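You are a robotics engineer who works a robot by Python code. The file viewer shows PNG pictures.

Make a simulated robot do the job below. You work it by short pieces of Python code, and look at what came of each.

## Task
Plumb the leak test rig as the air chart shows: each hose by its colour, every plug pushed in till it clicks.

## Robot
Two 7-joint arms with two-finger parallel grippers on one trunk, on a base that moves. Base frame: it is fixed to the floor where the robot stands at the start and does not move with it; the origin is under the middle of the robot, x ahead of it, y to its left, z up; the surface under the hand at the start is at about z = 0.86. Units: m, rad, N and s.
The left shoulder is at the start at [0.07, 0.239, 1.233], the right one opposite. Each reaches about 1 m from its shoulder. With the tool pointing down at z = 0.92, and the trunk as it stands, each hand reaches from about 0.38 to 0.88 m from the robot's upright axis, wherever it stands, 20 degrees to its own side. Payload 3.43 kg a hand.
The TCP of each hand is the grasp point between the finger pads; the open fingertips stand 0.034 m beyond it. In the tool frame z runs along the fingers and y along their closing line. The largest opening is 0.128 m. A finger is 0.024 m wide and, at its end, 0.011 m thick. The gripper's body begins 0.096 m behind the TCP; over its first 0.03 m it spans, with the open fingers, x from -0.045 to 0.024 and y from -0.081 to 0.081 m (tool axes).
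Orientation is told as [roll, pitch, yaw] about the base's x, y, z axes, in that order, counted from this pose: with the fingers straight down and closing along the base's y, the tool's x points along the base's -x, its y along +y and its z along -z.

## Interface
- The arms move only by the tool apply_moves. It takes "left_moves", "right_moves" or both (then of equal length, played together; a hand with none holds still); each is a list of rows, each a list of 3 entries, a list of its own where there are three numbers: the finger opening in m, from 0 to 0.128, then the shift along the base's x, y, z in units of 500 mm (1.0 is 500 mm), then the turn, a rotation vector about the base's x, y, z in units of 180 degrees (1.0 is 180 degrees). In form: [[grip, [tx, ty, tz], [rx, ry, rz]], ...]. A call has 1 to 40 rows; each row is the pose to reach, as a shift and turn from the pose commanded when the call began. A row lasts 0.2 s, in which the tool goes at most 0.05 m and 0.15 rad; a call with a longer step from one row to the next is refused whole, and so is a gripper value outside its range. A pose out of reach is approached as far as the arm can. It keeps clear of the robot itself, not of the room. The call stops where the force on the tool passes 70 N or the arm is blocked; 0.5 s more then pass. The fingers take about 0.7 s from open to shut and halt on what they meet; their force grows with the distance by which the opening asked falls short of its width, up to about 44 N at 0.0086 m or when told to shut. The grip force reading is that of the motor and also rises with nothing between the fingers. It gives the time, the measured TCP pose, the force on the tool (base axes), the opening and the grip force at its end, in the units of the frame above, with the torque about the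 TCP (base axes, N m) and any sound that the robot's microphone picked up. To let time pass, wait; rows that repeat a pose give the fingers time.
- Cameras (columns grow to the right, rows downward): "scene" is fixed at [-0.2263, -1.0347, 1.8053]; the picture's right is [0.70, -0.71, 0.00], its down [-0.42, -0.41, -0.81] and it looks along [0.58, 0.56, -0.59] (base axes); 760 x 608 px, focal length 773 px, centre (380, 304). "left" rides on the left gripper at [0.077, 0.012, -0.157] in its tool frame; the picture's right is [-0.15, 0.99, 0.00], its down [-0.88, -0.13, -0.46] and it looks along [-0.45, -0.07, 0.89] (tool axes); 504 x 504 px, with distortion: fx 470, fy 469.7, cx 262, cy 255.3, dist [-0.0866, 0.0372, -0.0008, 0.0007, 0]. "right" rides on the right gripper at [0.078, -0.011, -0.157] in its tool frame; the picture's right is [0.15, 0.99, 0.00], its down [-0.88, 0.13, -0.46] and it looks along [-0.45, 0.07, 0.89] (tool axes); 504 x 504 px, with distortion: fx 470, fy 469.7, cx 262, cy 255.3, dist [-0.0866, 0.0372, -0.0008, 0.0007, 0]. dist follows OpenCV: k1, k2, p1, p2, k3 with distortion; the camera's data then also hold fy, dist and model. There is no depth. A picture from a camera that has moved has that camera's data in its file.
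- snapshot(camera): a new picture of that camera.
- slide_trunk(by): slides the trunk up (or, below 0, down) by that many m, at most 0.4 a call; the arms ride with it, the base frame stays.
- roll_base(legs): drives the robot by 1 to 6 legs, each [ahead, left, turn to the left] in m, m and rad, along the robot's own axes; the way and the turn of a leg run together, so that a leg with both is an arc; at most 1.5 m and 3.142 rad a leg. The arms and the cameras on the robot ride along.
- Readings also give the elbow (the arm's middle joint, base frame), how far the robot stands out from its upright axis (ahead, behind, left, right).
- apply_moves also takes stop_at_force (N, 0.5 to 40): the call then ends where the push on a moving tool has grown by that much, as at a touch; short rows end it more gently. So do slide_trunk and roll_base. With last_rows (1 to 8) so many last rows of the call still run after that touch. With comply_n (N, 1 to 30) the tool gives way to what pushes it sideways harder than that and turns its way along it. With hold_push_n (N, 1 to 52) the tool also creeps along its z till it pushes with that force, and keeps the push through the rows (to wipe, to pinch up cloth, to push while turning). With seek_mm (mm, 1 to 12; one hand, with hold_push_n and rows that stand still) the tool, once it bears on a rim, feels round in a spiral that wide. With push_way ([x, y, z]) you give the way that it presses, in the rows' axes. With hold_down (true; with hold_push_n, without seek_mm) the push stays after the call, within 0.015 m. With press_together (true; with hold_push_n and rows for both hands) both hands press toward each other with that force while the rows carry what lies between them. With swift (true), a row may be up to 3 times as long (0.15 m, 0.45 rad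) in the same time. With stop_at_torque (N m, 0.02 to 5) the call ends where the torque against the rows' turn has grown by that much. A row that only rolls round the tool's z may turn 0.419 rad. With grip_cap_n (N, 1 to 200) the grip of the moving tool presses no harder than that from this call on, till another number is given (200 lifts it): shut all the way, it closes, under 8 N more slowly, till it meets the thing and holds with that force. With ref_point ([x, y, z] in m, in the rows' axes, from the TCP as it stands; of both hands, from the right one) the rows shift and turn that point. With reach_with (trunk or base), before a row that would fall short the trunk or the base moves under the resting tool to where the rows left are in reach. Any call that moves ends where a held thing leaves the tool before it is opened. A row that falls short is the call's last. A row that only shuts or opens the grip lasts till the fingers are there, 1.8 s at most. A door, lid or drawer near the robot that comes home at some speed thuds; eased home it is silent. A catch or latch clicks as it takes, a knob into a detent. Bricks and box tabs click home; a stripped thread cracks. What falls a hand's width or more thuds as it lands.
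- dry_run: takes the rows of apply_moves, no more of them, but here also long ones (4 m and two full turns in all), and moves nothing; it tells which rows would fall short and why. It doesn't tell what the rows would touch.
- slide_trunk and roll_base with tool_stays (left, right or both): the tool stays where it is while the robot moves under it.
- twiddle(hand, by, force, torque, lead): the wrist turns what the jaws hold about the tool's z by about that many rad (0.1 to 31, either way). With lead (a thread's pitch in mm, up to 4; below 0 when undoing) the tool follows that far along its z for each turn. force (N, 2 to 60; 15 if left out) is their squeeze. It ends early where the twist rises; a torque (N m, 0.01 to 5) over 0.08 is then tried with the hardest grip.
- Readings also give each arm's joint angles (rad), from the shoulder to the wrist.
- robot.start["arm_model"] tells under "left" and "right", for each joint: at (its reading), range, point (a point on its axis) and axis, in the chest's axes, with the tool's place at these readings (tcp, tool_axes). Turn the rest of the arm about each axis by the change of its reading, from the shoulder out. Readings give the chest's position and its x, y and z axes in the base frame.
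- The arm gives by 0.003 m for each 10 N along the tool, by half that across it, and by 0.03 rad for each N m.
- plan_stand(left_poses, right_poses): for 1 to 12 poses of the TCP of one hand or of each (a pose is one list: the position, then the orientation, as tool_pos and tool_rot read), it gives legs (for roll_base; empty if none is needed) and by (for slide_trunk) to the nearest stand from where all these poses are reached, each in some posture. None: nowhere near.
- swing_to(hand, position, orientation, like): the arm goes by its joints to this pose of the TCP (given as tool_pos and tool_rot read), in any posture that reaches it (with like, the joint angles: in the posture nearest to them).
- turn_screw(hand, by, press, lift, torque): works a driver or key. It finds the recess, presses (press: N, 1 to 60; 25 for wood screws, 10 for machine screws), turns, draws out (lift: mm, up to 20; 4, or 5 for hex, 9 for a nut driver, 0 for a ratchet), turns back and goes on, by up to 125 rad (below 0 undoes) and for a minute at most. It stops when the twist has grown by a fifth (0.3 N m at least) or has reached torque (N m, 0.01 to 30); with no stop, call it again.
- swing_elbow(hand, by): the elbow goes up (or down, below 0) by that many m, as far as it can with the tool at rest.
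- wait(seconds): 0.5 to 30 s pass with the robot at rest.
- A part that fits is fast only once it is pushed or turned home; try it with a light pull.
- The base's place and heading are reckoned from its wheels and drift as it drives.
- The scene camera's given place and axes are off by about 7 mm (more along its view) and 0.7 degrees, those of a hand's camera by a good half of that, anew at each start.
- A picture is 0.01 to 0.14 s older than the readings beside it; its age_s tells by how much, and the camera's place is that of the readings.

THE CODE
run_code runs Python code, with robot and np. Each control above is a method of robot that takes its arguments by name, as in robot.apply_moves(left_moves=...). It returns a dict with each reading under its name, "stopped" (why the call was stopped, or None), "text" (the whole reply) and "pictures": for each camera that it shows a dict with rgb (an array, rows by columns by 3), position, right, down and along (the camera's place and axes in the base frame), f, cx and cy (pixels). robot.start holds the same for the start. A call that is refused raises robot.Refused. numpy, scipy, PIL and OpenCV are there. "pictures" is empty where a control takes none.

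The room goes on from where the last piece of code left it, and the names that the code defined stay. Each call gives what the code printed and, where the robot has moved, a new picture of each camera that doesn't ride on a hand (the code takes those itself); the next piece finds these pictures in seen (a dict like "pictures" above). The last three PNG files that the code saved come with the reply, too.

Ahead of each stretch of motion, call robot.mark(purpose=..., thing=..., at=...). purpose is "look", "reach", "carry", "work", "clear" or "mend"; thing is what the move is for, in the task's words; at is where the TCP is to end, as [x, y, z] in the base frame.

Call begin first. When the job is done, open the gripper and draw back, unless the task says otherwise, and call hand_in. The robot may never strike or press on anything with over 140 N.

Request:
begin()

```text
The code runs in /workdir/runs/start0.
time: 0.0
left_tool_pos: [0.5234, -0.0025, 1.2233]
left_tool_rot: [0.001, -0.001, 0.002]
left_ft_force: [0.3, -0.2, -0.2]
left_ft_torque: [-0.02, 0.01, -0.02]
left_grip_width: 0.128
left_finger_force: 0.1
left_joint angles: [1.916, 0.272, -1.4, 1.707, -1.201, 1.775, -1.639]
left_elbow: [0.4639, 0.3264, 1.3801]
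right_tool_pos: [0.4704, -0.3752, 1.1928]
right_tool_rot: [0.002, 0.002, 0.002]
right_ft_force: [0.2, 0.9, -0.1]
right_ft_torque: [-0.01, 0.0, -0.03]
right_grip_width: 0.1279
right_finger_force: 0.0
right_joint angles: [-0.309, 2.295, 0.419, 2.04, 2.203, -1.29, 0.646]
right_elbow: [0.1894, -0.5504, 1.503]
trunk travel left (down, up): [-0.713, 0.227]
robot x, y, heading: [0.0045, 0.0004, -0.001]
stands out: [0.576, 0.299, 0.388, 0.642]
chest position: [0.0052, -0.002, 1.2341]
chest axes: [[1.0, 0.0, -0.0036], [0.0, 1.0, 0.0013], [0.0036, -0.0013, 1.0]]
at 0 s; pictures: scene
```

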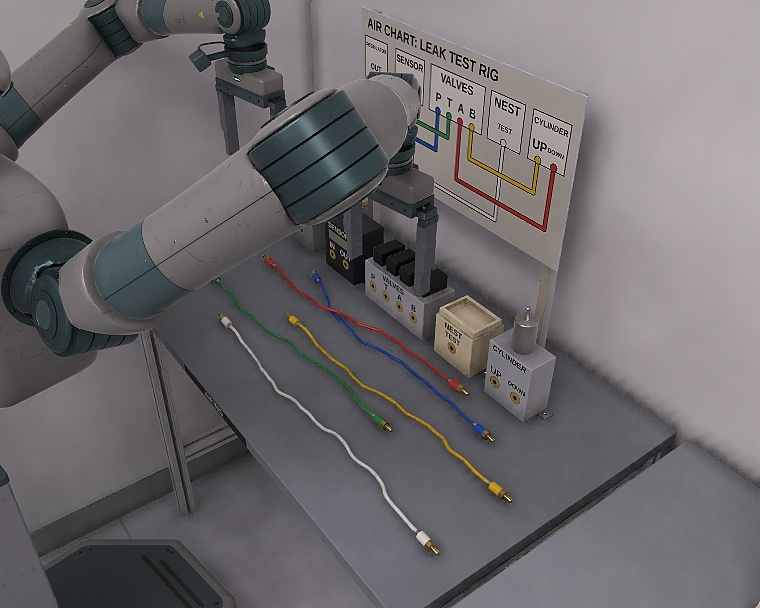

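```python
from PIL import Image
import cv2, pickle
print(robot.start.keys())
def save(p,name,scale=1):
    im=Image.fromarray(p['rgb'])
    if scale!=1: im=im.resize((int(im.width*scale),int(im.height*scale)),Image.LANCZOS)
    im.save(name)
P={}
for c in ['scene','left','right']:
    r=robot.snapshot(camera=c); P[c]=r['pictures'][c]
    print(c,{k:v for k,v in P[c].items() if k!='rgb'})
    save(P[c],c+'0.png',2)
print(robot.start['arm_model'])
```

```text
dict_keys(['stopped', 'text', 'time', 'left_tool_pos', 'left_tool_rot', 'left_ft_force', 'left_ft_torque', 'left_grip_width', 'left_finger_force', 'left_joint angles', 'left_elbow', 'right_tool_pos', 'right_tool_rot', 'right_ft_force', 'right_ft_torque', 'right_grip_width', 'right_finger_force', 'right_joint angles', 'right_elbow', 'trunk travel left (down, up)', 'robot x, y, heading', 'stands out', 'chest position', 'chest axes', 'pictures', 'arm_model'])
scene {'position': array([-0.2263, -1.0347,  1.8053]), 'right': array([ 0.7002, -0.7139,  0.    ]), 'down': array([-0.4218, -0.4138, -0.8067]), 'along': array([ 0.5759,  0.5649, -0.5909]), 'f': 772.8, 'cx': 380.0, 'cy': 304.0, 'age_s': 0.016}
left {'position': array([0.4456, 0.0101, 1.3797]), 'right': array([0.1431, 0.9897, 0.002 ]), 'down': array([ 0.8807, -0.1283,  0.4558]), 'along': array([ 0.4514, -0.0635, -0.89  ]), 'f': 470.0, 'cx': 262.0, 'cy': 255.3, 'fy': 469.7, 'dist': array([-0.0866,  0.0372, -0.0008,  0.0007,  0.    ]), 'model': 'radial', 'age_s': 0.035}
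right {'position': array([ 0.3925, -0.389 ,  1.3483]), 'right': array([-0.146 ,  0.9892,  0.0024]), 'down': array([0.881 , 0.1289, 0.4554]), 'along': array([ 0.4502,  0.0686, -0.8903]), 'f': 470.0, 'cx': 262.0, 'cy': 255.3, 'fy': 469.7, 'dist': array([-0.0866,  0.0372, -0.0008,  0.0007,  0.    ]), 'model': 'radial', 'age_s': 0.04}
{'left': {'at': [1.91602, 0.27279, -1.4001, 1.70658, -1.20114, 1.775, -1.63956], 'range': [[-1.15192, 2.96706], [-0.40143, 2.56563], [-2.56563, 2.56563], [0.03491, 2.51327], [-2.86234, 2.86234], [-2.00713, 2.00713], [-3.00197, 3.00197]], 'point': [[0.0655, 0.1649, 0.0004], [0.0655, 0.2411, 0.0003], [0.1819, 0.2758, 0.0425], [0.4595, 0.3257, 0.1493], [0.4969, 0.2251, 0.1831], [0.5123, 0.0016, 0.23], [0.5126, 0.0015, 0.175]], 'axis': [[0.0, -1.0, 0.0013], [-0.3417, 0.0013, 0.9398], [-0.905, -0.2699, -0.3287], [0.3798, -0.1649, -0.9103], [-0.0672, 0.9765, -0.2049], [0.9975, 0.07, 0.0066], [-0.0067, 0.0017, 1.0]], 'slides': [False, False, False, False, False, False, False], 'tcp': [0.5138, 0.0012, -0.006], 'tool_axes': [[-1.0, -0.0013, -0.0067], [-0.0013, 1.0, -0.0017], [0.0067, -0.0017, -1.0]]}, 'right': {'at': [-0.30892, 2.29563, 0.4187, 2.03994, 2.20208, -1.2905, 0.64612], 'range': [[-1.15192, 2.96706], [-0.40143, 2.56563], [-2.56563, 2.56563], [0.03491, 2.51327], [-2.86234, 2.86234], [-2.00713, 2.00713], [-3.00197, 3.00197]], 'point': [[0.0655, -0.1616, 0.0008], [0.0655, -0.2378, 0.0009], [0.0912, -0.3339, 0.0823], [0.1824, -0.5493, 0.2727], [0.2852, -0.5048, 0.262], [0.4611, -0.3724, 0.1996], [0.4615, -0.3725, 0.1446]], 'axis': [[0.0, -1.0, 0.0013], [-0.9537, 0.0004, 0.3006], [0.1993, -0.7478, 0.6334], [-0.1821, 0.6068, 0.7737], [0.7687, 0.5785, -0.2728], [0.6025, -0.7981, 0.0049], [0.0061, -0.0015, -1.0]], 'slides': [False, False, False, False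, False, False, False], 'tcp': [0.4626, -0.3727, -0.0364], 'tool_axes': [[-1.0, -0.0005, -0.0061], [-0.0005, 1.0, -0.0015], [0.0061, -0.0015, -1.0]]}}
at 0 s; pictures: scene0.png, left0.png, right0.png
```

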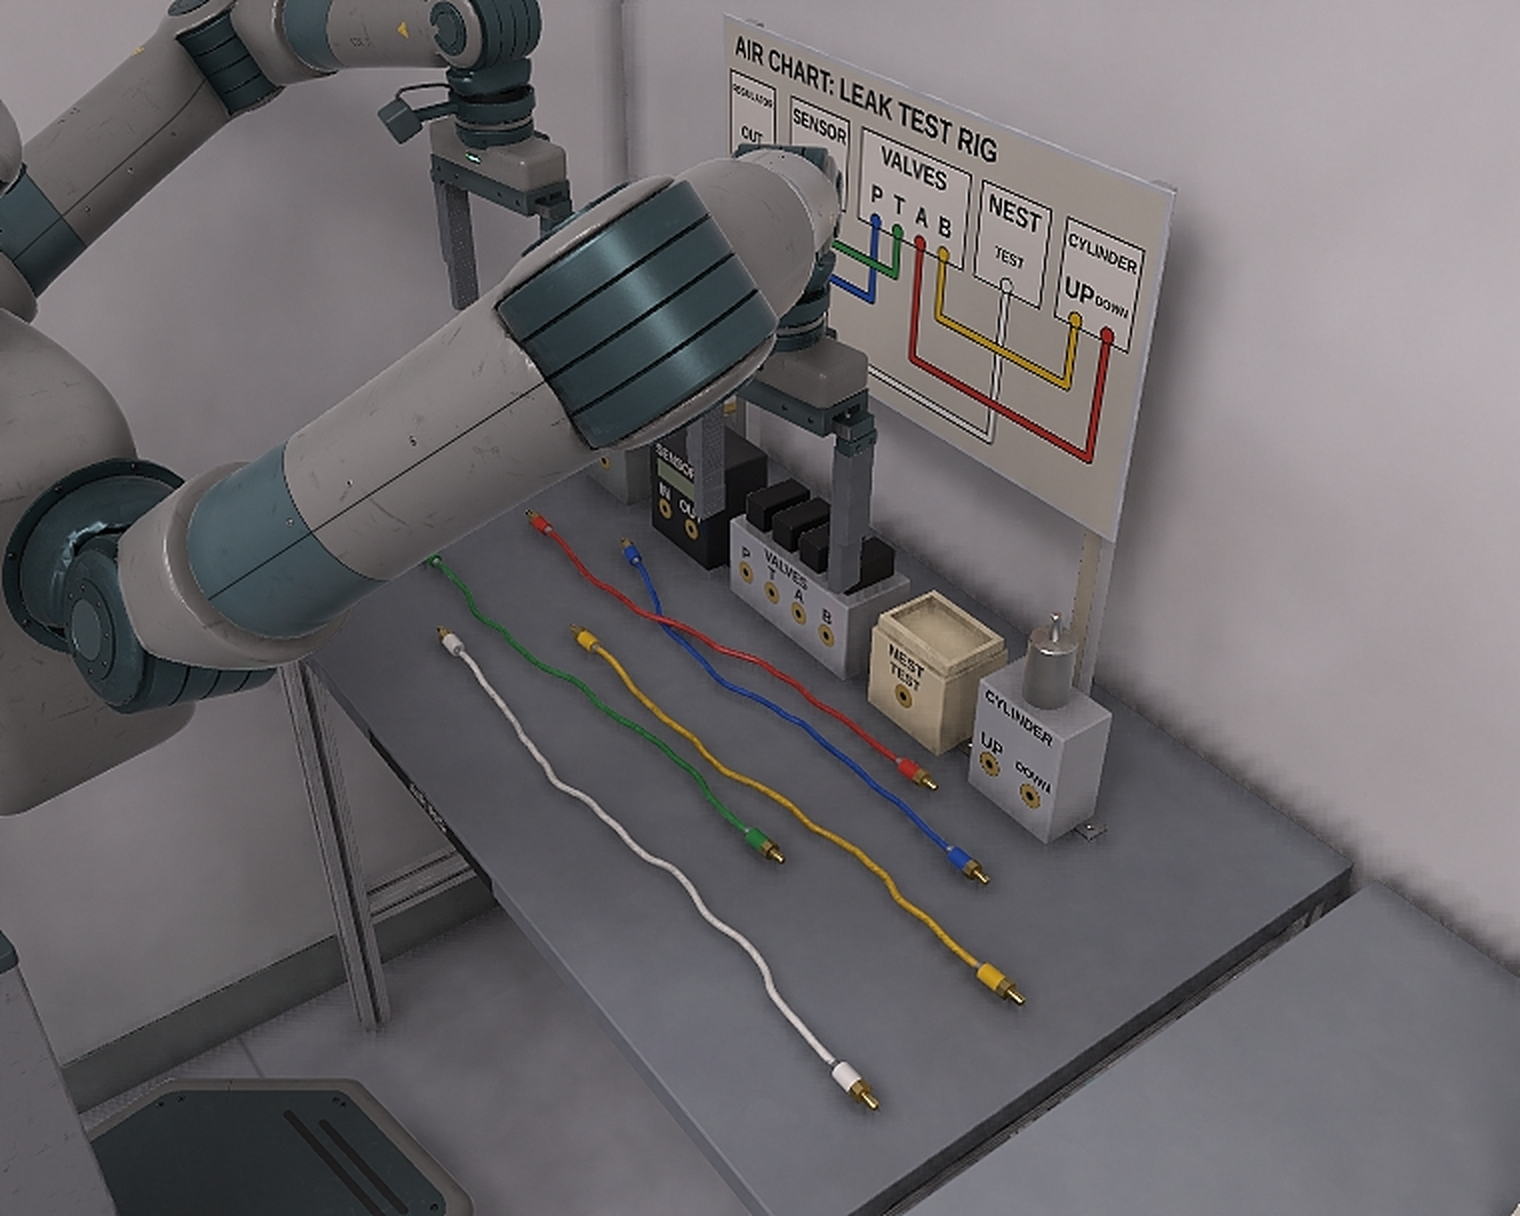

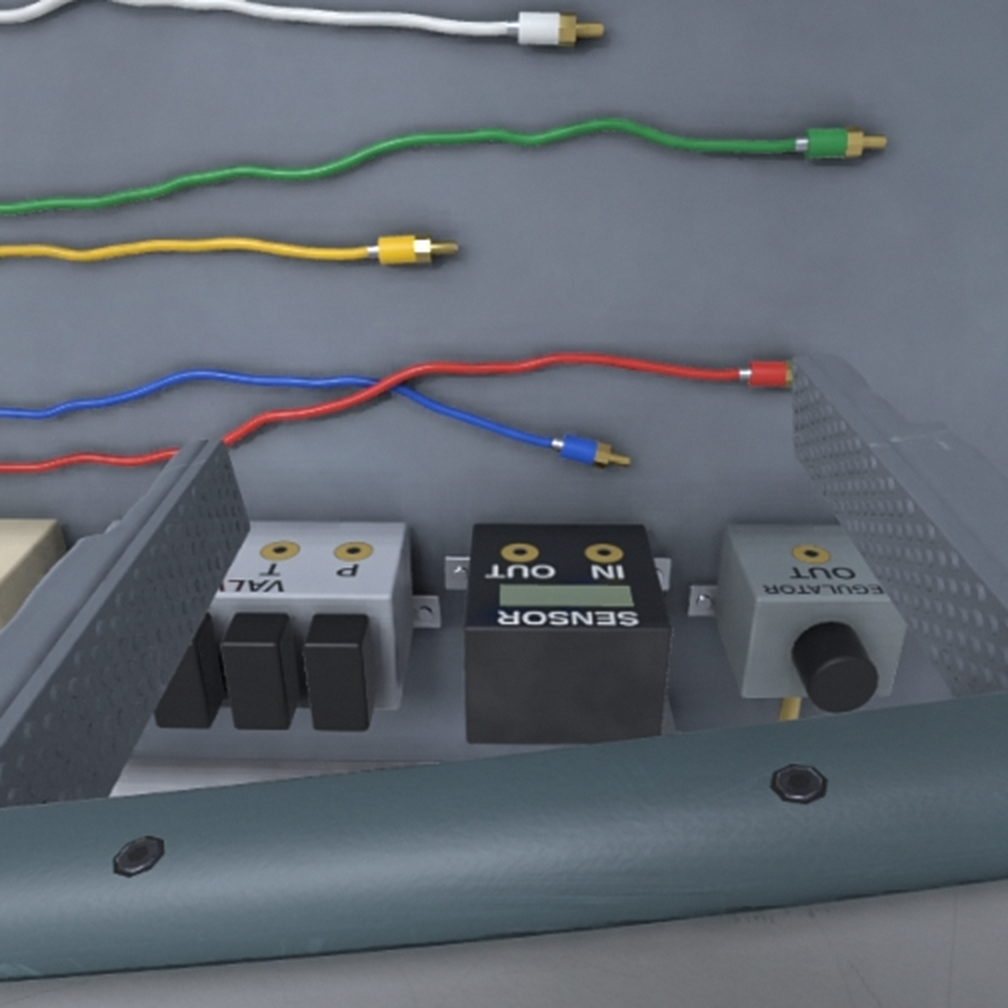

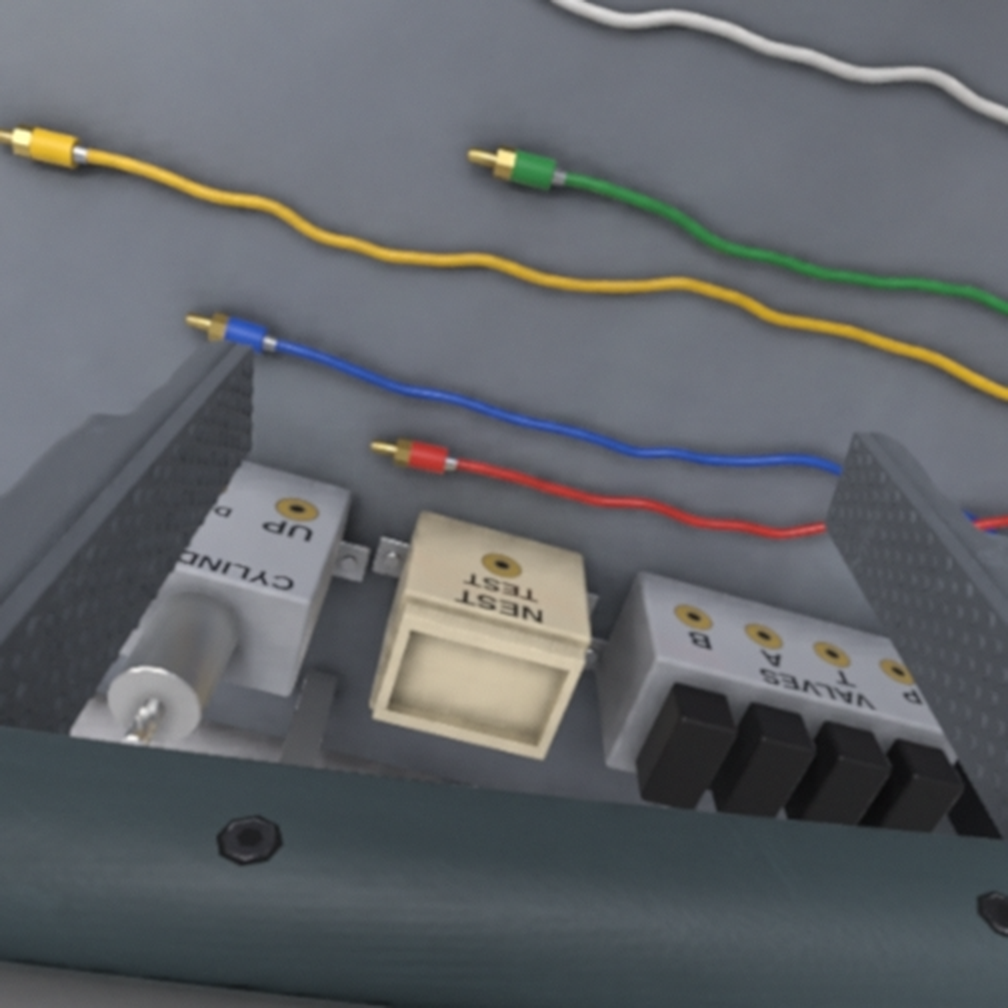

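```python
def ray(p,uv):
    u,v=uv
    if 'dist' in p:
        K=np.array([[p['f'],0,p['cx']],[0,p['fy'],p['cy']],[0,0,1]])
        x,y=cv2.undistortPoints(np.array([[[u,v]]],float),K,np.array(p['dist']))[0,0]
    else:
        x=(u-p['cx'])/p['f']; y=(v-p['cy'])/p['f']
    d=x*np.array(p['right'])+y*np.array(p['down'])+np.array(p['along'])
    return np.array(p['position']),d/np.linalg.norm(d)
def proj(p,X):
    X=np.array(X,float)-p['position']
    c=np.array([X@p['right'],X@p['down'],X@p['along']])
    if 'dist' in p:
        K=np.array([[p['f'],0,p['cx']],[0,p['fy'],p['cy']],[0,0,1]])
        return cv2.projectPoints(c.reshape(1,1,3),np.zeros(3),np.zeros(3),K,np.array(p['dist']))[0][0,0]
    return np.array([p['cx']+p['f']*c[0]/c[2],p['cy']+p['f']*c[1]/c[2]])
def onz(p,uv,z):
    o,d=ray(p,uv); return o+d*(z-o[2])/d[2]
def onx(p,uv,x):
    o,d=ray(p,uv); return o+d*(x-o[0])/d[0]
def tri(obs):
    A=np.zeros((3,3));b=np.zeros(3)
    rs=[ray(p,uv) for p,uv in obs]
    for o,d in rs:
        M=np.eye(3)-np.outer(d,d);A+=M;b+=M@o
    X=np.linalg.solve(A,b)
    return X,[round(float(np.linalg.norm(np.cross(X-o,d))),4) for o,d in rs]
def crop(p,box,name,s=6,grid=10):
    from PIL import ImageDraw
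    x0,y0,x1,y1=box
    im=Image.fromarray(p['rgb']).crop(box).resize(((x1-x0)*s,(y1-y0)*s),Image.BICUBIC)
    d=ImageDraw.Draw(im)
    if grid:
        for x in range((x0//grid+1)*grid,x1,grid):
            X=(x-x0+0.5)*s; d.line([(X,0),(X,6)],fill=(255,255,0)); 
            if x%(2*grid)==0: d.text((X-8,8),str(x),fill=(255,255,0))
        for y in range((y0//grid+1)*grid,y1,grid):
            Y=(y-y0+0.5)*s; d.line([(0,Y),(6,Y)],fill=(255,255,0)); 
            if y%(2*grid)==0: d.text((8,Y-5),str(y),fill=(255,255,0))
    im.save(name); return im
np.set_printoptions(precision=4,suppress=True,linewidth=150)
h=lambda u,v:((u+0.5)/2-0.5,(v+0.5)/2-0.5)
S,L,R=P['scene'],P['left'],P['right']
obs={'REG':[(S,h(604,461)),(L,h(810,553))],
'IN':[(S,h(665,509)),(L,h(603,552))],
'OUT':[(S,h(691,529)),(L,h(519,552))],
'P':[(S,h(746,572)),(L,h(353,550)),(R,h(898,671))],
'T':[(S,h(771,592)),(L,h(279,550)),(R,h(832,654))],
'A':[(S,h(798,613)),(R,h(764,636))],
'B':[(S,h(826,635)),(R,h(693,617))],
'TEST':[(S,h(903,695)),(R,h(501,565))],
'UP':[(S,h(989,764)),(R,h(296,509))],
'whiteL':[(S,h(451,643)),(L,h(539,29))],
'yelL':[(S,h(586,639)),(L,h(397,249))],
'redL':[(S,h(540,523)),(L,h(768,374))],
'blueL':[(S,h(631,553)),(L,h(579,449))],
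'yelR':[(S,h(992,977)),(R,h(53,147))],
'greenR':[(S,h(757,839)),(R,h(535,170))],
'blueR':[(S,h(961,858)),(R,h(246,334))],
'redR':[(S,h(910,769)),(R,h(428,457))],
}
for k,o in obs.items(): print(k,*tri(o))
print(tri(obs['P'][1:]),tri(obs['T'][1:]))
crop(S,(340,0,600,280),'c1.png',4,20)
```

```text
REG [0.7237 0.1359 0.9172] [0.006, 0.006]
IN [0.7085 0.0193 0.9128] [0.0059, 0.0059]
OUT [ 0.702 -0.028  0.912] [0.0059, 0.0059]
P [ 0.6886 -0.1226  0.9087] [0.0052, 0.0061, 0.0011]
T [ 0.6822 -0.165   0.9085] [0.0057, 0.0065, 0.0012]
A [ 0.674  -0.2063  0.9051] [0.0024, 0.0024]
B [ 0.6669 -0.25    0.9052] [0.0024, 0.0024]
TEST [ 0.6486 -0.3619  0.9058] [0.0021, 0.0021]
UP [ 0.6314 -0.4744  0.9035] [0.0024, 0.0024]
whiteL [0.4329 0.0245 0.8769] [0.0111, 0.0111]
yelL [ 0.5277 -0.0653  0.8805] [0.0091, 0.0091]
redL [0.6226 0.1236 0.8867] [0.0086, 0.0086]
blueL [0.6548 0.014  0.8841] [0.007, 0.007]
yelR [ 0.4678 -0.6072  0.8717] [0.0023, 0.0023]
greenR [ 0.4474 -0.3729  0.8709] [0.0023, 0.0023]
blueR [ 0.5497 -0.5107  0.8727] [0.0016, 0.0016]
redR [ 0.6056 -0.409   0.8724] [0.0022, 0.0022]
(array([ 0.6906, -0.1237,  0.9101]), [0.0035, 0.0035]) (array([ 0.6845, -0.1662,  0.9096]), [0.0036, 0.0036])
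at 0 s; pictures: c1.png
```

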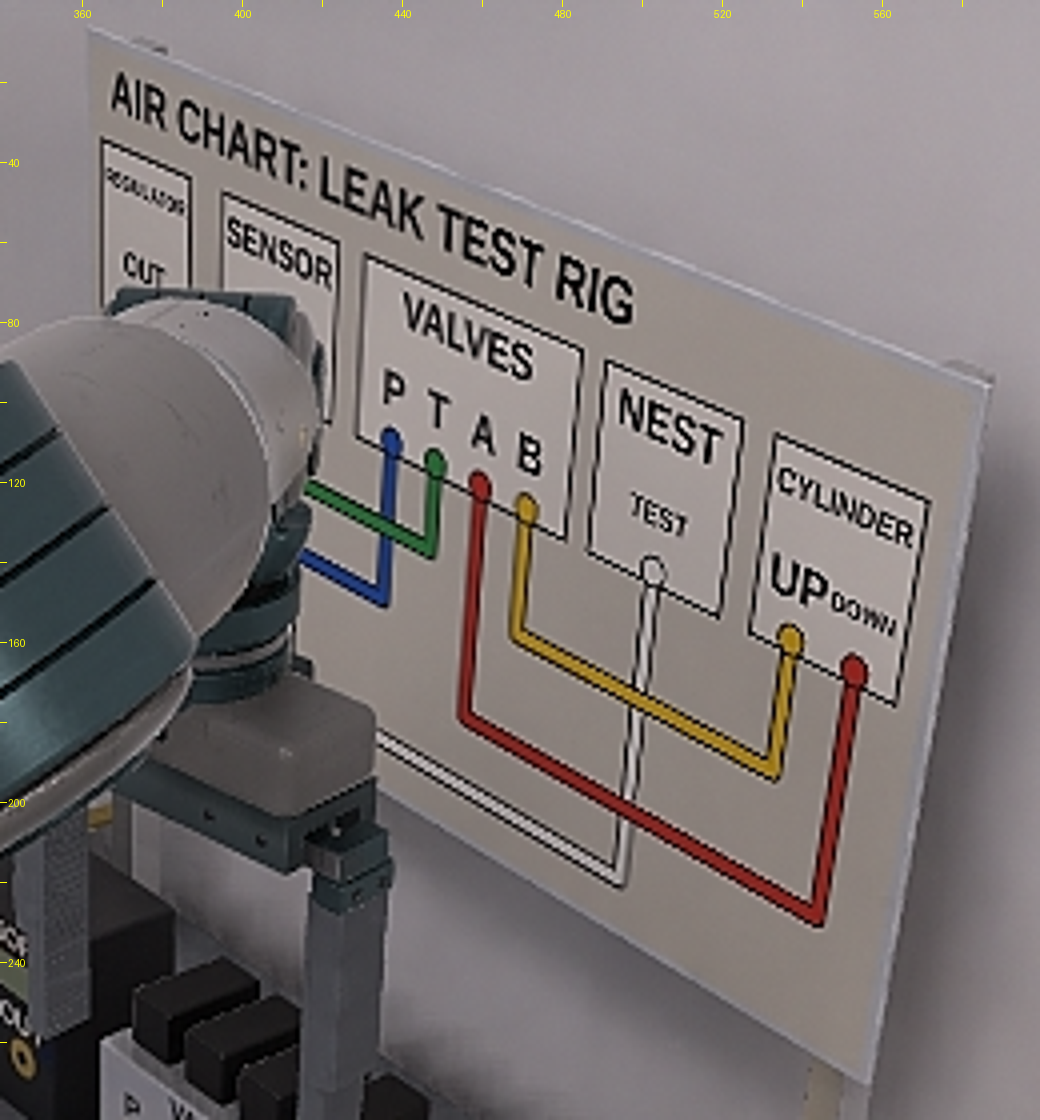

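```python
crop(S,(350,220,570,430),'c1.png',5,10)
crop(L,(170,0,460,250),'c2.png',4,10)
crop(R,(0,50,300,400),'c3.png',4,10)
```

```text
at 0 s; pictures: c1.png, c2.png, c3.png
```

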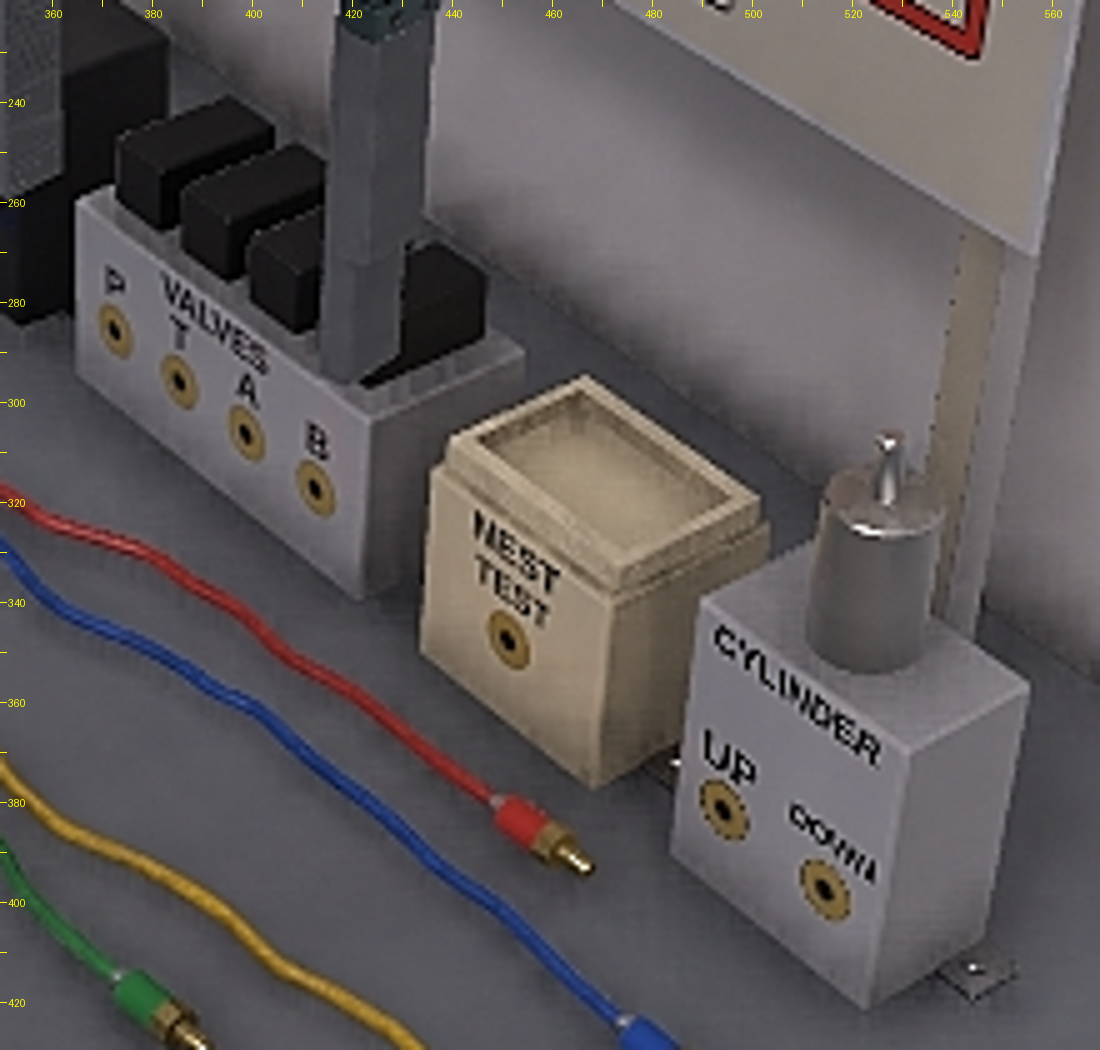

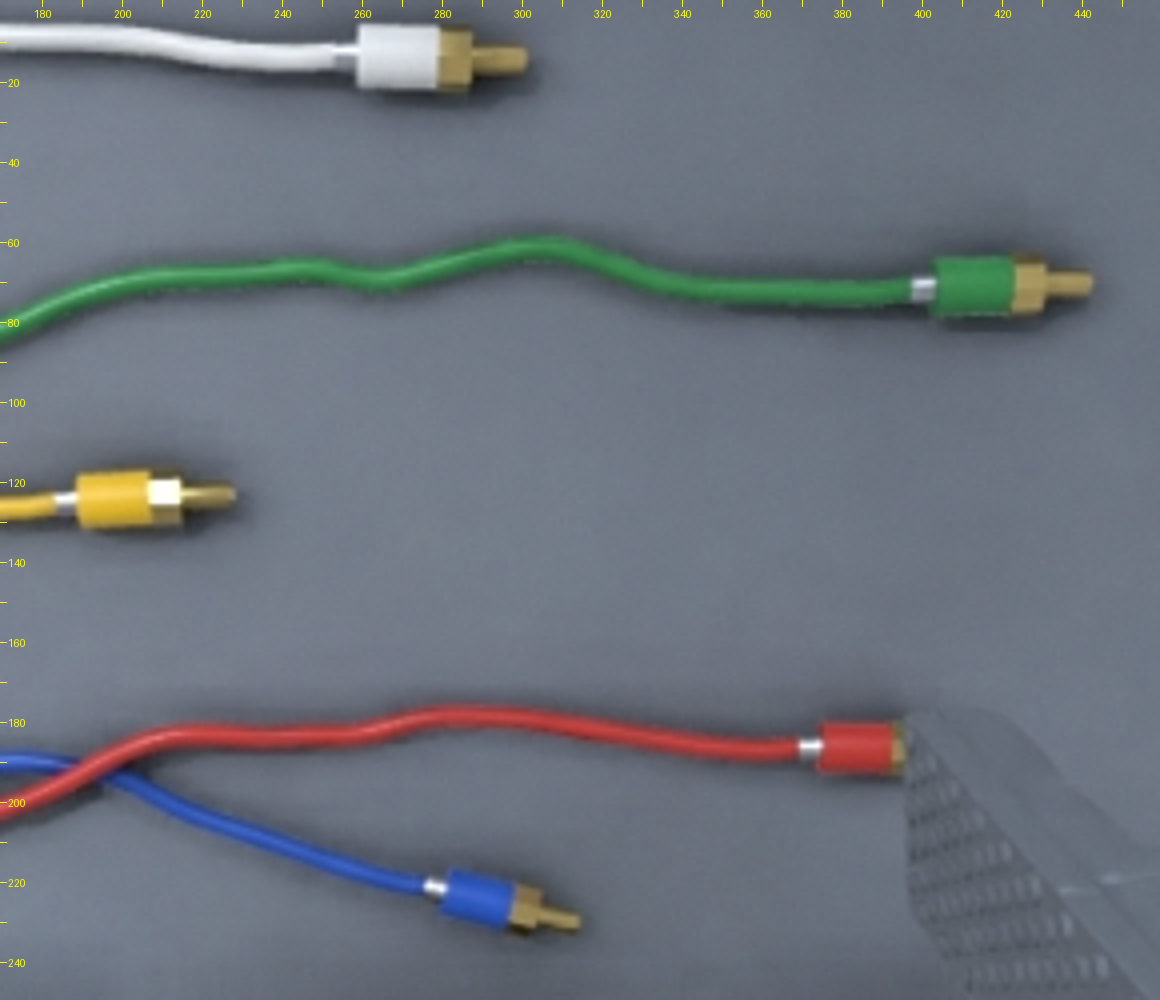

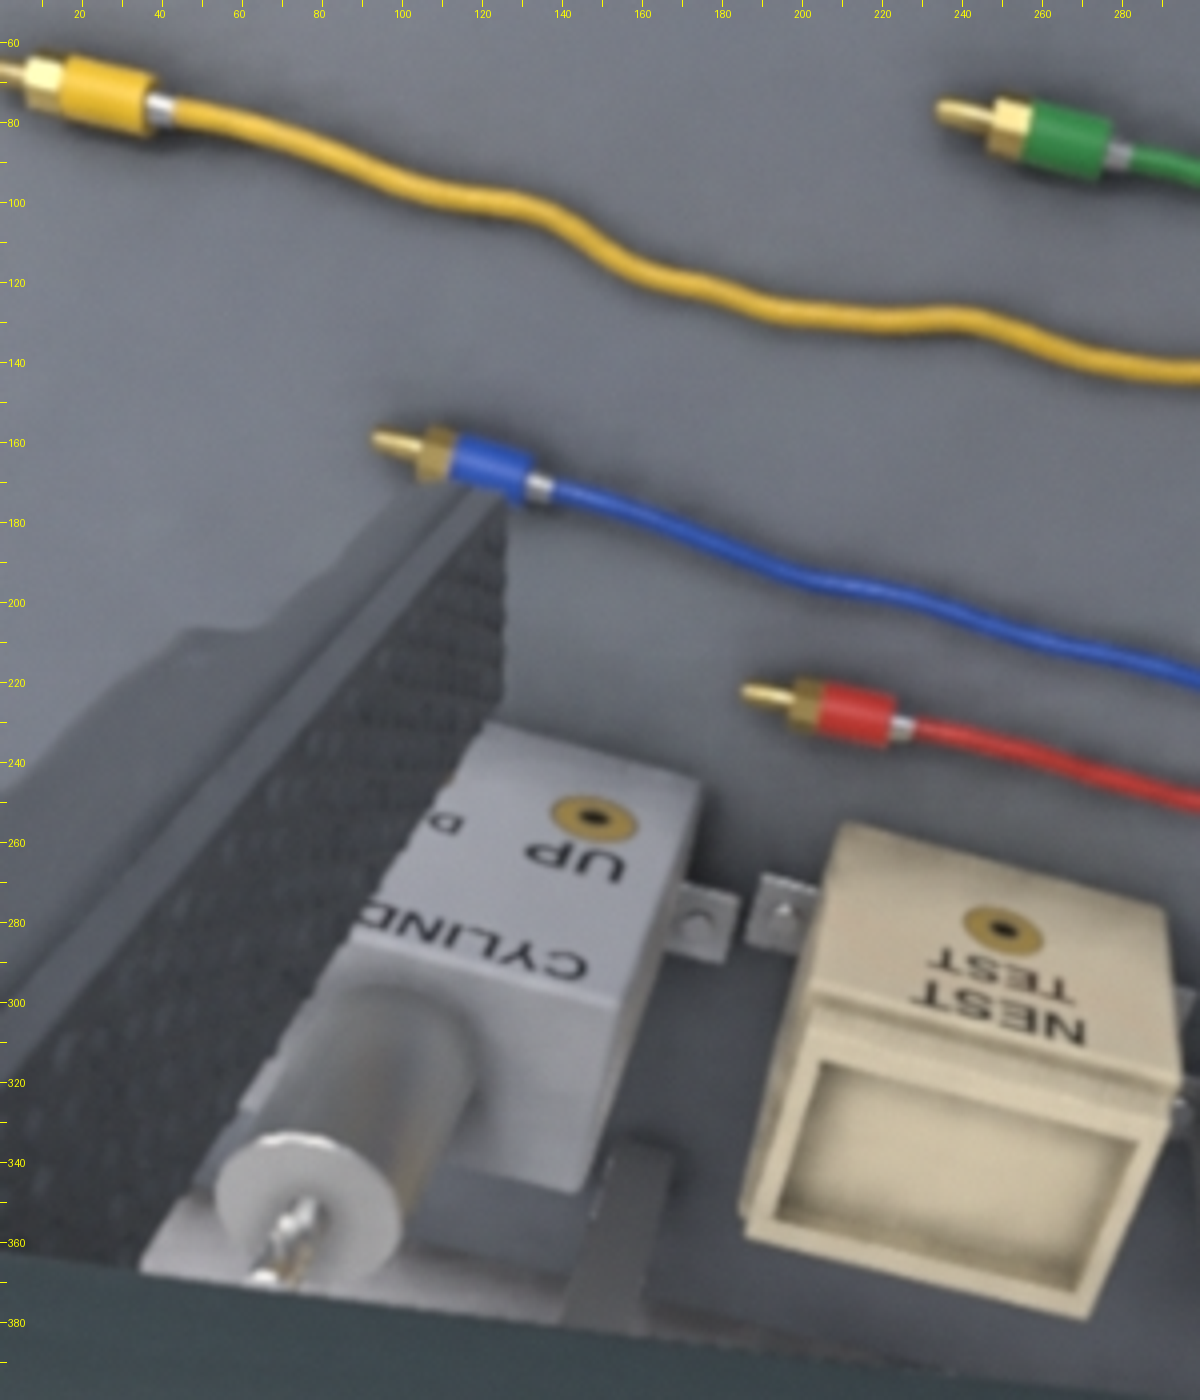

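```python
from scipy.spatial.transform import Rotation as Rot, Slerp
from scipy.optimize import least_squares
from scipy import ndimage as ndi
def up(p,uv,r,s):
    x0=int(round(uv[0]))-r;y0=int(round(uv[1]))-r
    M=np.array([[1/s,0,x0],[0,1/s,y0]],float)
    im=cv2.warpAffine(p['rgb'],M,(2*r*s,2*r*s),flags=cv2.INTER_CUBIC|cv2.WARP_INVERSE_MAP,borderMode=cv2.BORDER_REPLICATE)
    return im.astype(float),x0,y0
def hole(p,uv,r=4):
    im,x0,y0=up(p,uv,r,8)
    g=im[...,0]
    gs=ndi.gaussian_filter(g,4)
    yy,xx=np.mgrid[:g.shape[0],:g.shape[1]]
    rr=np.hypot(xx-r*8,yy-r*8)
    i=np.unravel_index(np.argmin(gs+ (rr>r*8*0.6)*999),g.shape)
    th=(gs[i]+np.percentile(g,75))/2
    lab,_=ndi.label(g<th); m=lab==lab[i]
    w=(th-g)*m
    return np.array([x0+(w*xx).sum()/w.sum()/8,y0+(w*yy).sum()/w.sum()/8])
def cmask(im,col):
    r,g,b=im[...,0],im[...,1],im[...,2]
    if col=='red': return (r>1.7*g)&(r>1.7*b)
    if col=='blu': return (b>1.6*r)&(b>1.3*g)
    if col=='gre': return (g>1.35*r)&(g>1.15*b)
    if col=='yel': return (r>1.7*b)&(g>1.4*b)
    if col=='whi': return (im.min(-1)>150)
def sleeve(p,uv,col,r=20,k=4):
    s=6
    im,x0,y0=up(p,uv,r,s)
    m=ndi.binary_fill_holes(cmask(im,col)).astype(np.uint8)
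    m=cv2.morphologyEx(m,cv2.MORPH_OPEN,cv2.getStructuringElement(cv2.MORPH_ELLIPSE,(int(2*k*s)+1,)*2))
    lab,_=ndi.label(m); l=lab[r*s,r*s]
    if l==0: return None
    cy,cx=ndi.center_of_mass(lab==l)
    return np.array([x0+cx/s,y0+cy/s])
S['cam']='scene';L['cam']='left';R['cam']='right'
OBS=[]  # (picture,name,uv,sigma)
PORTS=['REG','IN','OUT','P','T','A','B','TEST','UP','DOWN']
obs['DOWN']=[(S,h(1029,795))]
for k,o in obs.items():
    for p,uv in o:
        if k in PORTS: q=hole(p,uv,3 if p is S else 4); sg=0.3
        elif k[:3] in('red','blu','gre'): q=sleeve(p,uv,k[:3],k=2.6 if p is S else 4.5); sg=0.5
        else: q=np.array(uv); sg=0.7
        if q is None: q=np.array(uv); sg=0.8
        print(k,p['cam'],np.array(uv),q); OBS.append((p,k,q,sg))
R0=np.diag([-1.,1,-1])
def Rtool(rpy): return Rot.from_euler('xyz',rpy).as_matrix()@R0
for hand,p in (('left',L),('right',R)):
    t=np.array(robot.start[hand+'_tool_pos']);Rt=Rtool(robot.start[hand+'_tool_rot'])
    for sy in(-1,1):
        for sx in (1,-1):
            print(hand,sy,sx,proj(p,t+Rt@np.array([sx*.012,sy*.064,.034])))
crop(L,(70,200,160,290),'c1.png',8,5)
crop(L,(370,160,460,250),'c2.png',8,5)
crop(R,(390,200,480,290),'c3.png',8,5)
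```

```text
REG scene [301.75 230.25] [301.4254 229.8551]
REG left [404.75 276.25] [405.1264 276.331 ]
IN scene [332.25 254.25] [331.9668 253.8174]
IN left [301.25 275.75] [301.5693 275.7861]
OUT scene [345.25 264.25] [344.9904 264.0908]
OUT left [259.25 275.75] [259.5802 275.4879]
P scene [372.75 285.75] [372.4335 285.7897]
P left [176.25 274.75] [176.2943 274.8674]
P right [448.75 335.25] [448.5992 335.2584]
T scene [385.25 295.75] [385.3703 295.9434]
T left [139.25 274.75] [139.5624 274.5422]
T right [415.75 326.75] [415.6282 326.4514]
A scene [398.75 306.25] [398.6076 306.3127]
A right [381.75 317.75] [381.4932 317.3214]
B scene [412.75 317.25] [412.5009 317.2791]
B right [346.25 308.25] [346.4802 307.9049]
TEST scene [451.25 347.25] [451.0768 347.7222]
TEST right [250.25 282.25] [250.5727 281.9622]
UP scene [494.25 381.75] [494.1398 381.653 ]
UP right [147.75 254.25] [148.1404 253.9454]
whiteL scene [225.25 321.25] [225.25 321.25]
whiteL left [269.25  14.25] [269.25  14.25]
yelL scene [292.75 319.25] [292.75 319.25]
yelL left [198.25 124.25] [198.25 124.25]
redL scene [269.75 261.25] [269.3881 261.2852]
redL left [383.75 186.75] [384.196  186.4403]
blueL scene [315.25 276.25] [316.0539 277.6515]
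blueL left [289.25 224.25] [289.095  224.2253]
yelR scene [495.75 488.25] [495.75 488.25]
yelR right [26.25 73.25] [26.25 73.25]
greenR scene [378.25 419.25] [377.1265 418.538 ]
greenR right [267.25  84.75] [266.5678  84.714 ]
blueR scene [480.25 428.75] [478.4825 428.3714]
blueR right [122.75 166.75] [122.3272 165.8425]
redR scene [454.75 384.25] [453.502  383.7555]
redR right [213.75 228.25] [213.2946 228.1395]
DOWN scene [514.25 397.25] [514.4083 397.5714]
left -1 1 [109.8977 212.2021]
left -1 -1 [124.7784 260.1281]
left 1 1 [404.4422 170.9405]
left 1 -1 [405.1123 222.8956]
right -1 1 [119.6915 172.565 ]
right -1 -1 [119.0987 224.5667]
right 1 1 [415.2937 213.374 ]
right 1 -1 [400.2981 261.4006]
at 0 s; pictures: c1.png, c2.png, c3.png
```

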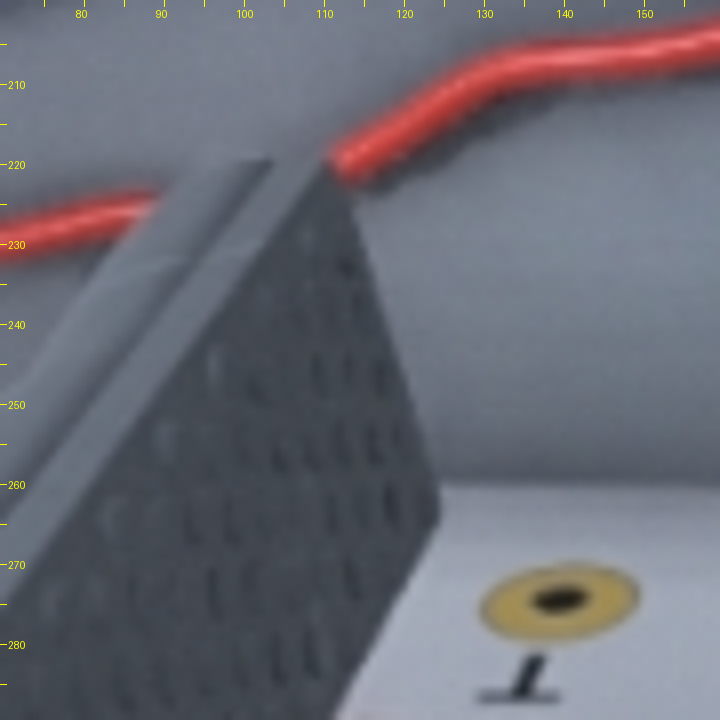

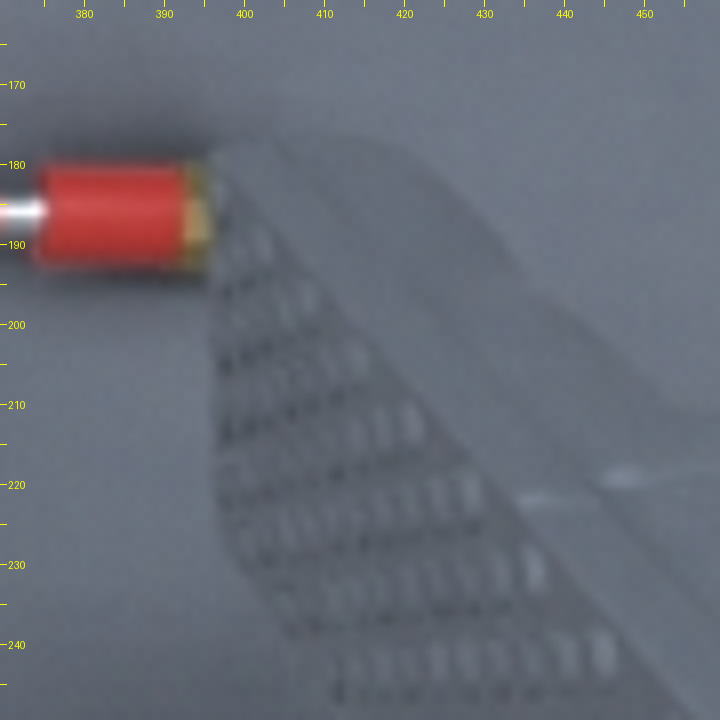

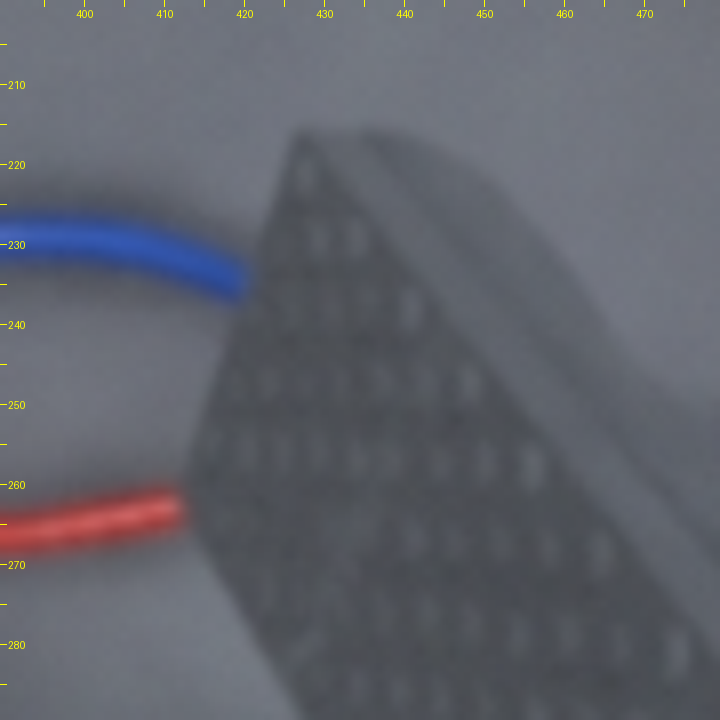

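```python
def Rcam(p): 
    M=np.array([p['right'],p['down'],p['along']]).T
    U,_,V=np.linalg.svd(M); return U@V
for hand,p in (('left',L),('right',R)):
    p['t']=np.array(robot.start[hand+'_tool_pos']);p['Rt']=Rtool(robot.start[hand+'_tool_rot'])
    print(hand,p['Rt'].T@(p['position']-p['t']),(p['Rt'].T@Rcam(p)).T)
CAL={c:np.zeros(6) for c in('scene','left','right')}
def cor(p,cal=None):
    c=(cal or CAL)[p['cam']]
    M=Rcam(p); q=dict(p); q['position']=p['position']+M@c[:3]
    M=M@Rot.from_rotvec(c[3:]).as_matrix()
    q['right'],q['down'],q['along']=M.T
    return q
def fproj(p,X):
    X=np.atleast_2d(X)-p['position']
    z=X@p['along'];x=X@p['right']/z;y=X@p['down']/z
    if 'dist' in p:
        k1,k2,p1,p2,_=p['dist'];r2=x*x+y*y;g=1+k1*r2+k2*r2*r2
        x,y=x*g+2*p1*x*y+p2*(r2+2*x*x),y*g+p1*(r2+2*y*y)+2*p2*x*y
    return np.stack([p['cx']+p['f']*x,p['cy']+p.get('fy',p['f'])*y],-1)
FOBS=[(L,1,-1,.128,(110.5,219)),(L,-1,-1,.128,(124.5,264)),(L,1,1,.128,(395.5,178.5)),(L,-1,1,.128,(396.5,227)),
(R,1,1,.128,(426.5,215.5)),(R,-1,1,.128,(412,261)),(R,1,-1,.128,(126,174)),(R,-1,-1,.128,(125.5,224))]
OBS=[o for o in OBS if o[1] in PORTS]
# plug tips / ferrules
for k,o in {'pl_redRtip':[(S,(467.3,393.3)),(R,(186,222.3))],'pl_redRfer':[(S,(448.8,380)),(R,(225,231.3))],
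 'pl_bluRfer':[(S,(474.3,423.8)),(R,(134.5,171))],'pl_greRfer':[(S,(373.2,414.8)),(R,(279.5,88.3))]}.items():
    for p,uv in o: OBS.append((p,k,np.array(uv),0.7))
for k in ['whiteL','yelL','redL','blueL','yelR']:
    for p,uv in obs[k]: OBS.append((p,'pl_'+k,np.array(uv),1.2))
for k,o in {'tb_nestFR':[(S,(468.5,377.5)),(R,(210.5,255))],'tb_nestFL':[(S,(433.5,350)),(R,(290.5,276.5))],
 'tb_cylFL':[(S,(483.5,390.5)),(R,(175,244.5))],'cylTFL':[(S,(489.5,339.5)),(R,(154,299.5))],
 'nestTBR':[(S,(501.5,319)),(R,(186,358.5))],'nestTBL':[(S,(466.7,294.5)),(R,(271,379))],
 'tb_valFR':[(S,(421.5,339.7)),(R,h(637,573))],'valTFR':[(S,(423.5,303)),(R,h(656,660))],
 'barrel':[(S,(526.5,319.5)),(R,(76.5,353))]}.items():
    for p,uv in o: OBS.append((p,k,np.array(uv),1.0))
def bundle(verbose=True):
    global CAL,PT,RIG
    names=sorted({o[1] for o in OBS if o[1] not in PORTS})
    pics=[]
    for o in OBS:
        if not any(o[0] is q for q in pics): pics.append(o[0])
    for o in FOBS:
        if not any(o[0] is q for q in pics): pics.append(o[0])
    idx={id(p):i for i,p in enumerate(pics)}
    X0=[tri([(o[0],o[2]) for o in OBS if o[1]==k])[0] for k in names]
    u0=[.243,.125,.078,-.018,-.061,-.103,-.147,-.261,-.374,-.43]
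    x0=np.r_[np.zeros(18),-0.15,0.697,0.905,0.86,0.0113,0.034,u0,np.zeros(20),np.ravel(X0)]
    def unpack(x):
        cal={c:x[6*i:6*i+6] for i,c in enumerate(('scene','left','right'))}
        a,n0,zp,zt,pw,pz=x[18:24]
        n=np.array([np.cos(a),np.sin(a),0]);u=np.array([-np.sin(a),np.cos(a),0])
        pt={k:n*(n0+x[34+i])+u*x[24+i]+[0,0,zp+x[44+i]] for i,k in enumerate(PORTS)}
        pt.update({k:x[54+3*i:57+3*i] for i,k in enumerate(names)})
        return cal,pt
    def f(x):
        cal,pt=unpack(x); a,n0,zp,zt,pw,pz=x[18:24]
        cp=[cor(p,cal) for p in pics]
        r=[]
        for p,k,uv,sg in OBS: r+=list((fproj(cp[idx[id(p)]],pt[k])[0]-uv)/sg)
        for p,sx,sy,w,uv in FOBS: r+=list((fproj(cp[idx[id(p)]],p['t']+p['Rt']@np.array([sx*pw,sy*w/2,pz]))[0]-uv)/1.0)
        r+=list(cal['scene']/[.006,.006,.012,.01,.01,.01])
        for c in('left','right'): r+=list(cal[c]/[.003,.003,.005,.006,.006,.006])
        r+=[(zt-.86)/.005,(pw-.0115)/.001,(pz-.034)/.0007]+list(x[34:54]/0.0004)
        for k in names:
            if k.startswith('pl_'): r.append((pt[k][2]-zt-.008)/.001)
            if k.startswith('tb_'): r.append((pt[k][2]-zt)/.0005)
        return np.array(r)
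    s=least_squares(f,x0,x_scale=0.003,loss='soft_l1')
    CAL,PT=unpack(s.x);RIG=s.x[18:24]
    if verbose:
        sd=np.sqrt(np.diag(np.linalg.inv(s.jac.T@s.jac)))
        print('cost',s.cost,len(s.fun),'max',np.abs(s.fun).max());print(CAL);print('rig',RIG,'sd',sd[18:24]);print('u',s.x[24:34],sd[24:34])
    return s
s=bundle()
def axes():
    a=RIG[0]; return np.array([np.cos(a),np.sin(a),0]),np.array([-np.sin(a),np.cos(a),0])
def nuz(X):
    n,u=axes(); X=np.array(X); return np.stack([X@n,X@u,X[...,2]],-1)
def W(n_,u_,z):
    n,u=axes(); return n*n_+u*u_+np.array([0,0,z])
for k,v in PT.items(): print(k,v,nuz(v))
```

```text
left [ 0.0776  0.0129 -0.1565] [[-0.1451  0.9894 -0.0009]
 [-0.881  -0.1296 -0.4551]
 [-0.4504 -0.0653  0.8904]]
right [ 0.0782 -0.0133 -0.1554] [[ 0.144   0.9896 -0.0001]
 [-0.8803  0.1281 -0.4569]
 [-0.4521  0.0659  0.8895]]
cost 7.274836257930671 184 max 1.411324596286152
{'scene': array([ 0.0026,  0.0008,  0.0019, -0.0022,  0.0059, -0.0037]), 'left': array([ 0.0014, -0.0002, -0.0064,  0.0085,  0.0019,  0.0054]), 'right': array([-0.0023, -0.0012,  0.0036, -0.0032, -0.0072, -0.0003])}
rig [-0.16    0.7063  0.8982  0.8607  0.0114  0.034 ] sd [0.0029 0.0024 0.0028 0.0028 0.0002 0.0007]
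u [ 0.2601  0.1356  0.0858 -0.0131 -0.057  -0.101  -0.1448 -0.2587 -0.3736 -0.4232] [0.0036 0.003  0.0028 0.0027 0.0027 0.0025 0.0025 0.0024 0.0028 0.0029]
REG [0.7386 0.1443 0.8981] [0.7062 0.2601 0.8981]
IN [0.7189 0.0214 0.8981] [0.7063 0.1356 0.8981]
OUT [ 0.7109 -0.0278  0.8981] [0.7063 0.0858 0.8981]
P [ 0.6953 -0.1255  0.8981] [ 0.7064 -0.0131  0.8981]
T [ 0.6883 -0.1688  0.8981] [ 0.7064 -0.057   0.8981]
A [ 0.6812 -0.2122  0.8982] [ 0.7063 -0.101   0.8982]
B [ 0.6742 -0.2554  0.8982] [ 0.7063 -0.1448  0.8982]
TEST [ 0.6561 -0.3679  0.8981] [ 0.7063 -0.2587  0.8981]
UP [ 0.6377 -0.4813  0.8982] [ 0.7062 -0.3736  0.8982]
DOWN [ 0.6299 -0.5303  0.8982] [ 0.7063 -0.4232  0.8982]
barrel [ 0.6646 -0.5111  1.0372] [ 0.7375 -0.3987  1.0372]
cylTFL [ 0.6417 -0.4585  0.9771] [ 0.7066 -0.3505  0.9771]
nestTBL [ 0.7363 -0.3335  0.9601] [ 0.7801 -0.212   0.9601]
nestTBR [ 0.7219 -0.4258  0.96  ] [ 0.7805 -0.3054  0.96  ]
pl_bluRfer [ 0.5571 -0.5049  0.8691] [ 0.6304 -0.4097  0.8691]
pl_blueL [0.6634 0.0152 0.8688] [0.6525 0.1207 0.8688]
pl_greRfer [ 0.4534 -0.3674  0.8686] [ 0.5062 -0.2905  0.8686]
pl_redL [0.6327 0.1292 0.8688] [0.6041 0.2283 0.8688]
pl_redRfer [ 0.6125 -0.4028  0.8688] [ 0.6688 -0.3001  0.8688]
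pl_redRtip [ 0.6083 -0.4471  0.8685] [ 0.6718 -0.3445  0.8685]
pl_whiteL [0.435  0.0236 0.8687] [0.4257 0.0926 0.8687]
pl_yelL [ 0.5314 -0.0677  0.8689] [0.5354 0.0178 0.8689]
pl_yelR [ 0.4722 -0.6145  0.8687] [ 0.564  -0.5315  0.8687]
tb_cylFL [ 0.6413 -0.4586  0.8607] [ 0.7062 -0.3506  0.8607]
tb_nestFL [ 0.6638 -0.3202  0.8607] [ 0.7063 -0.2104  0.8607]
tb_nestFR [ 0.6491 -0.417   0.8607] [ 0.7072 -0.3083  0.8607]
tb_valFR [ 0.6718 -0.2845  0.8607] [ 0.7086 -0.1739  0.8607]
valTFR [ 0.6717 -0.2838  0.9486] [ 0.7083 -0.1732  0.9486]
at 0 s; pictures: none, as the robot has not moved
```

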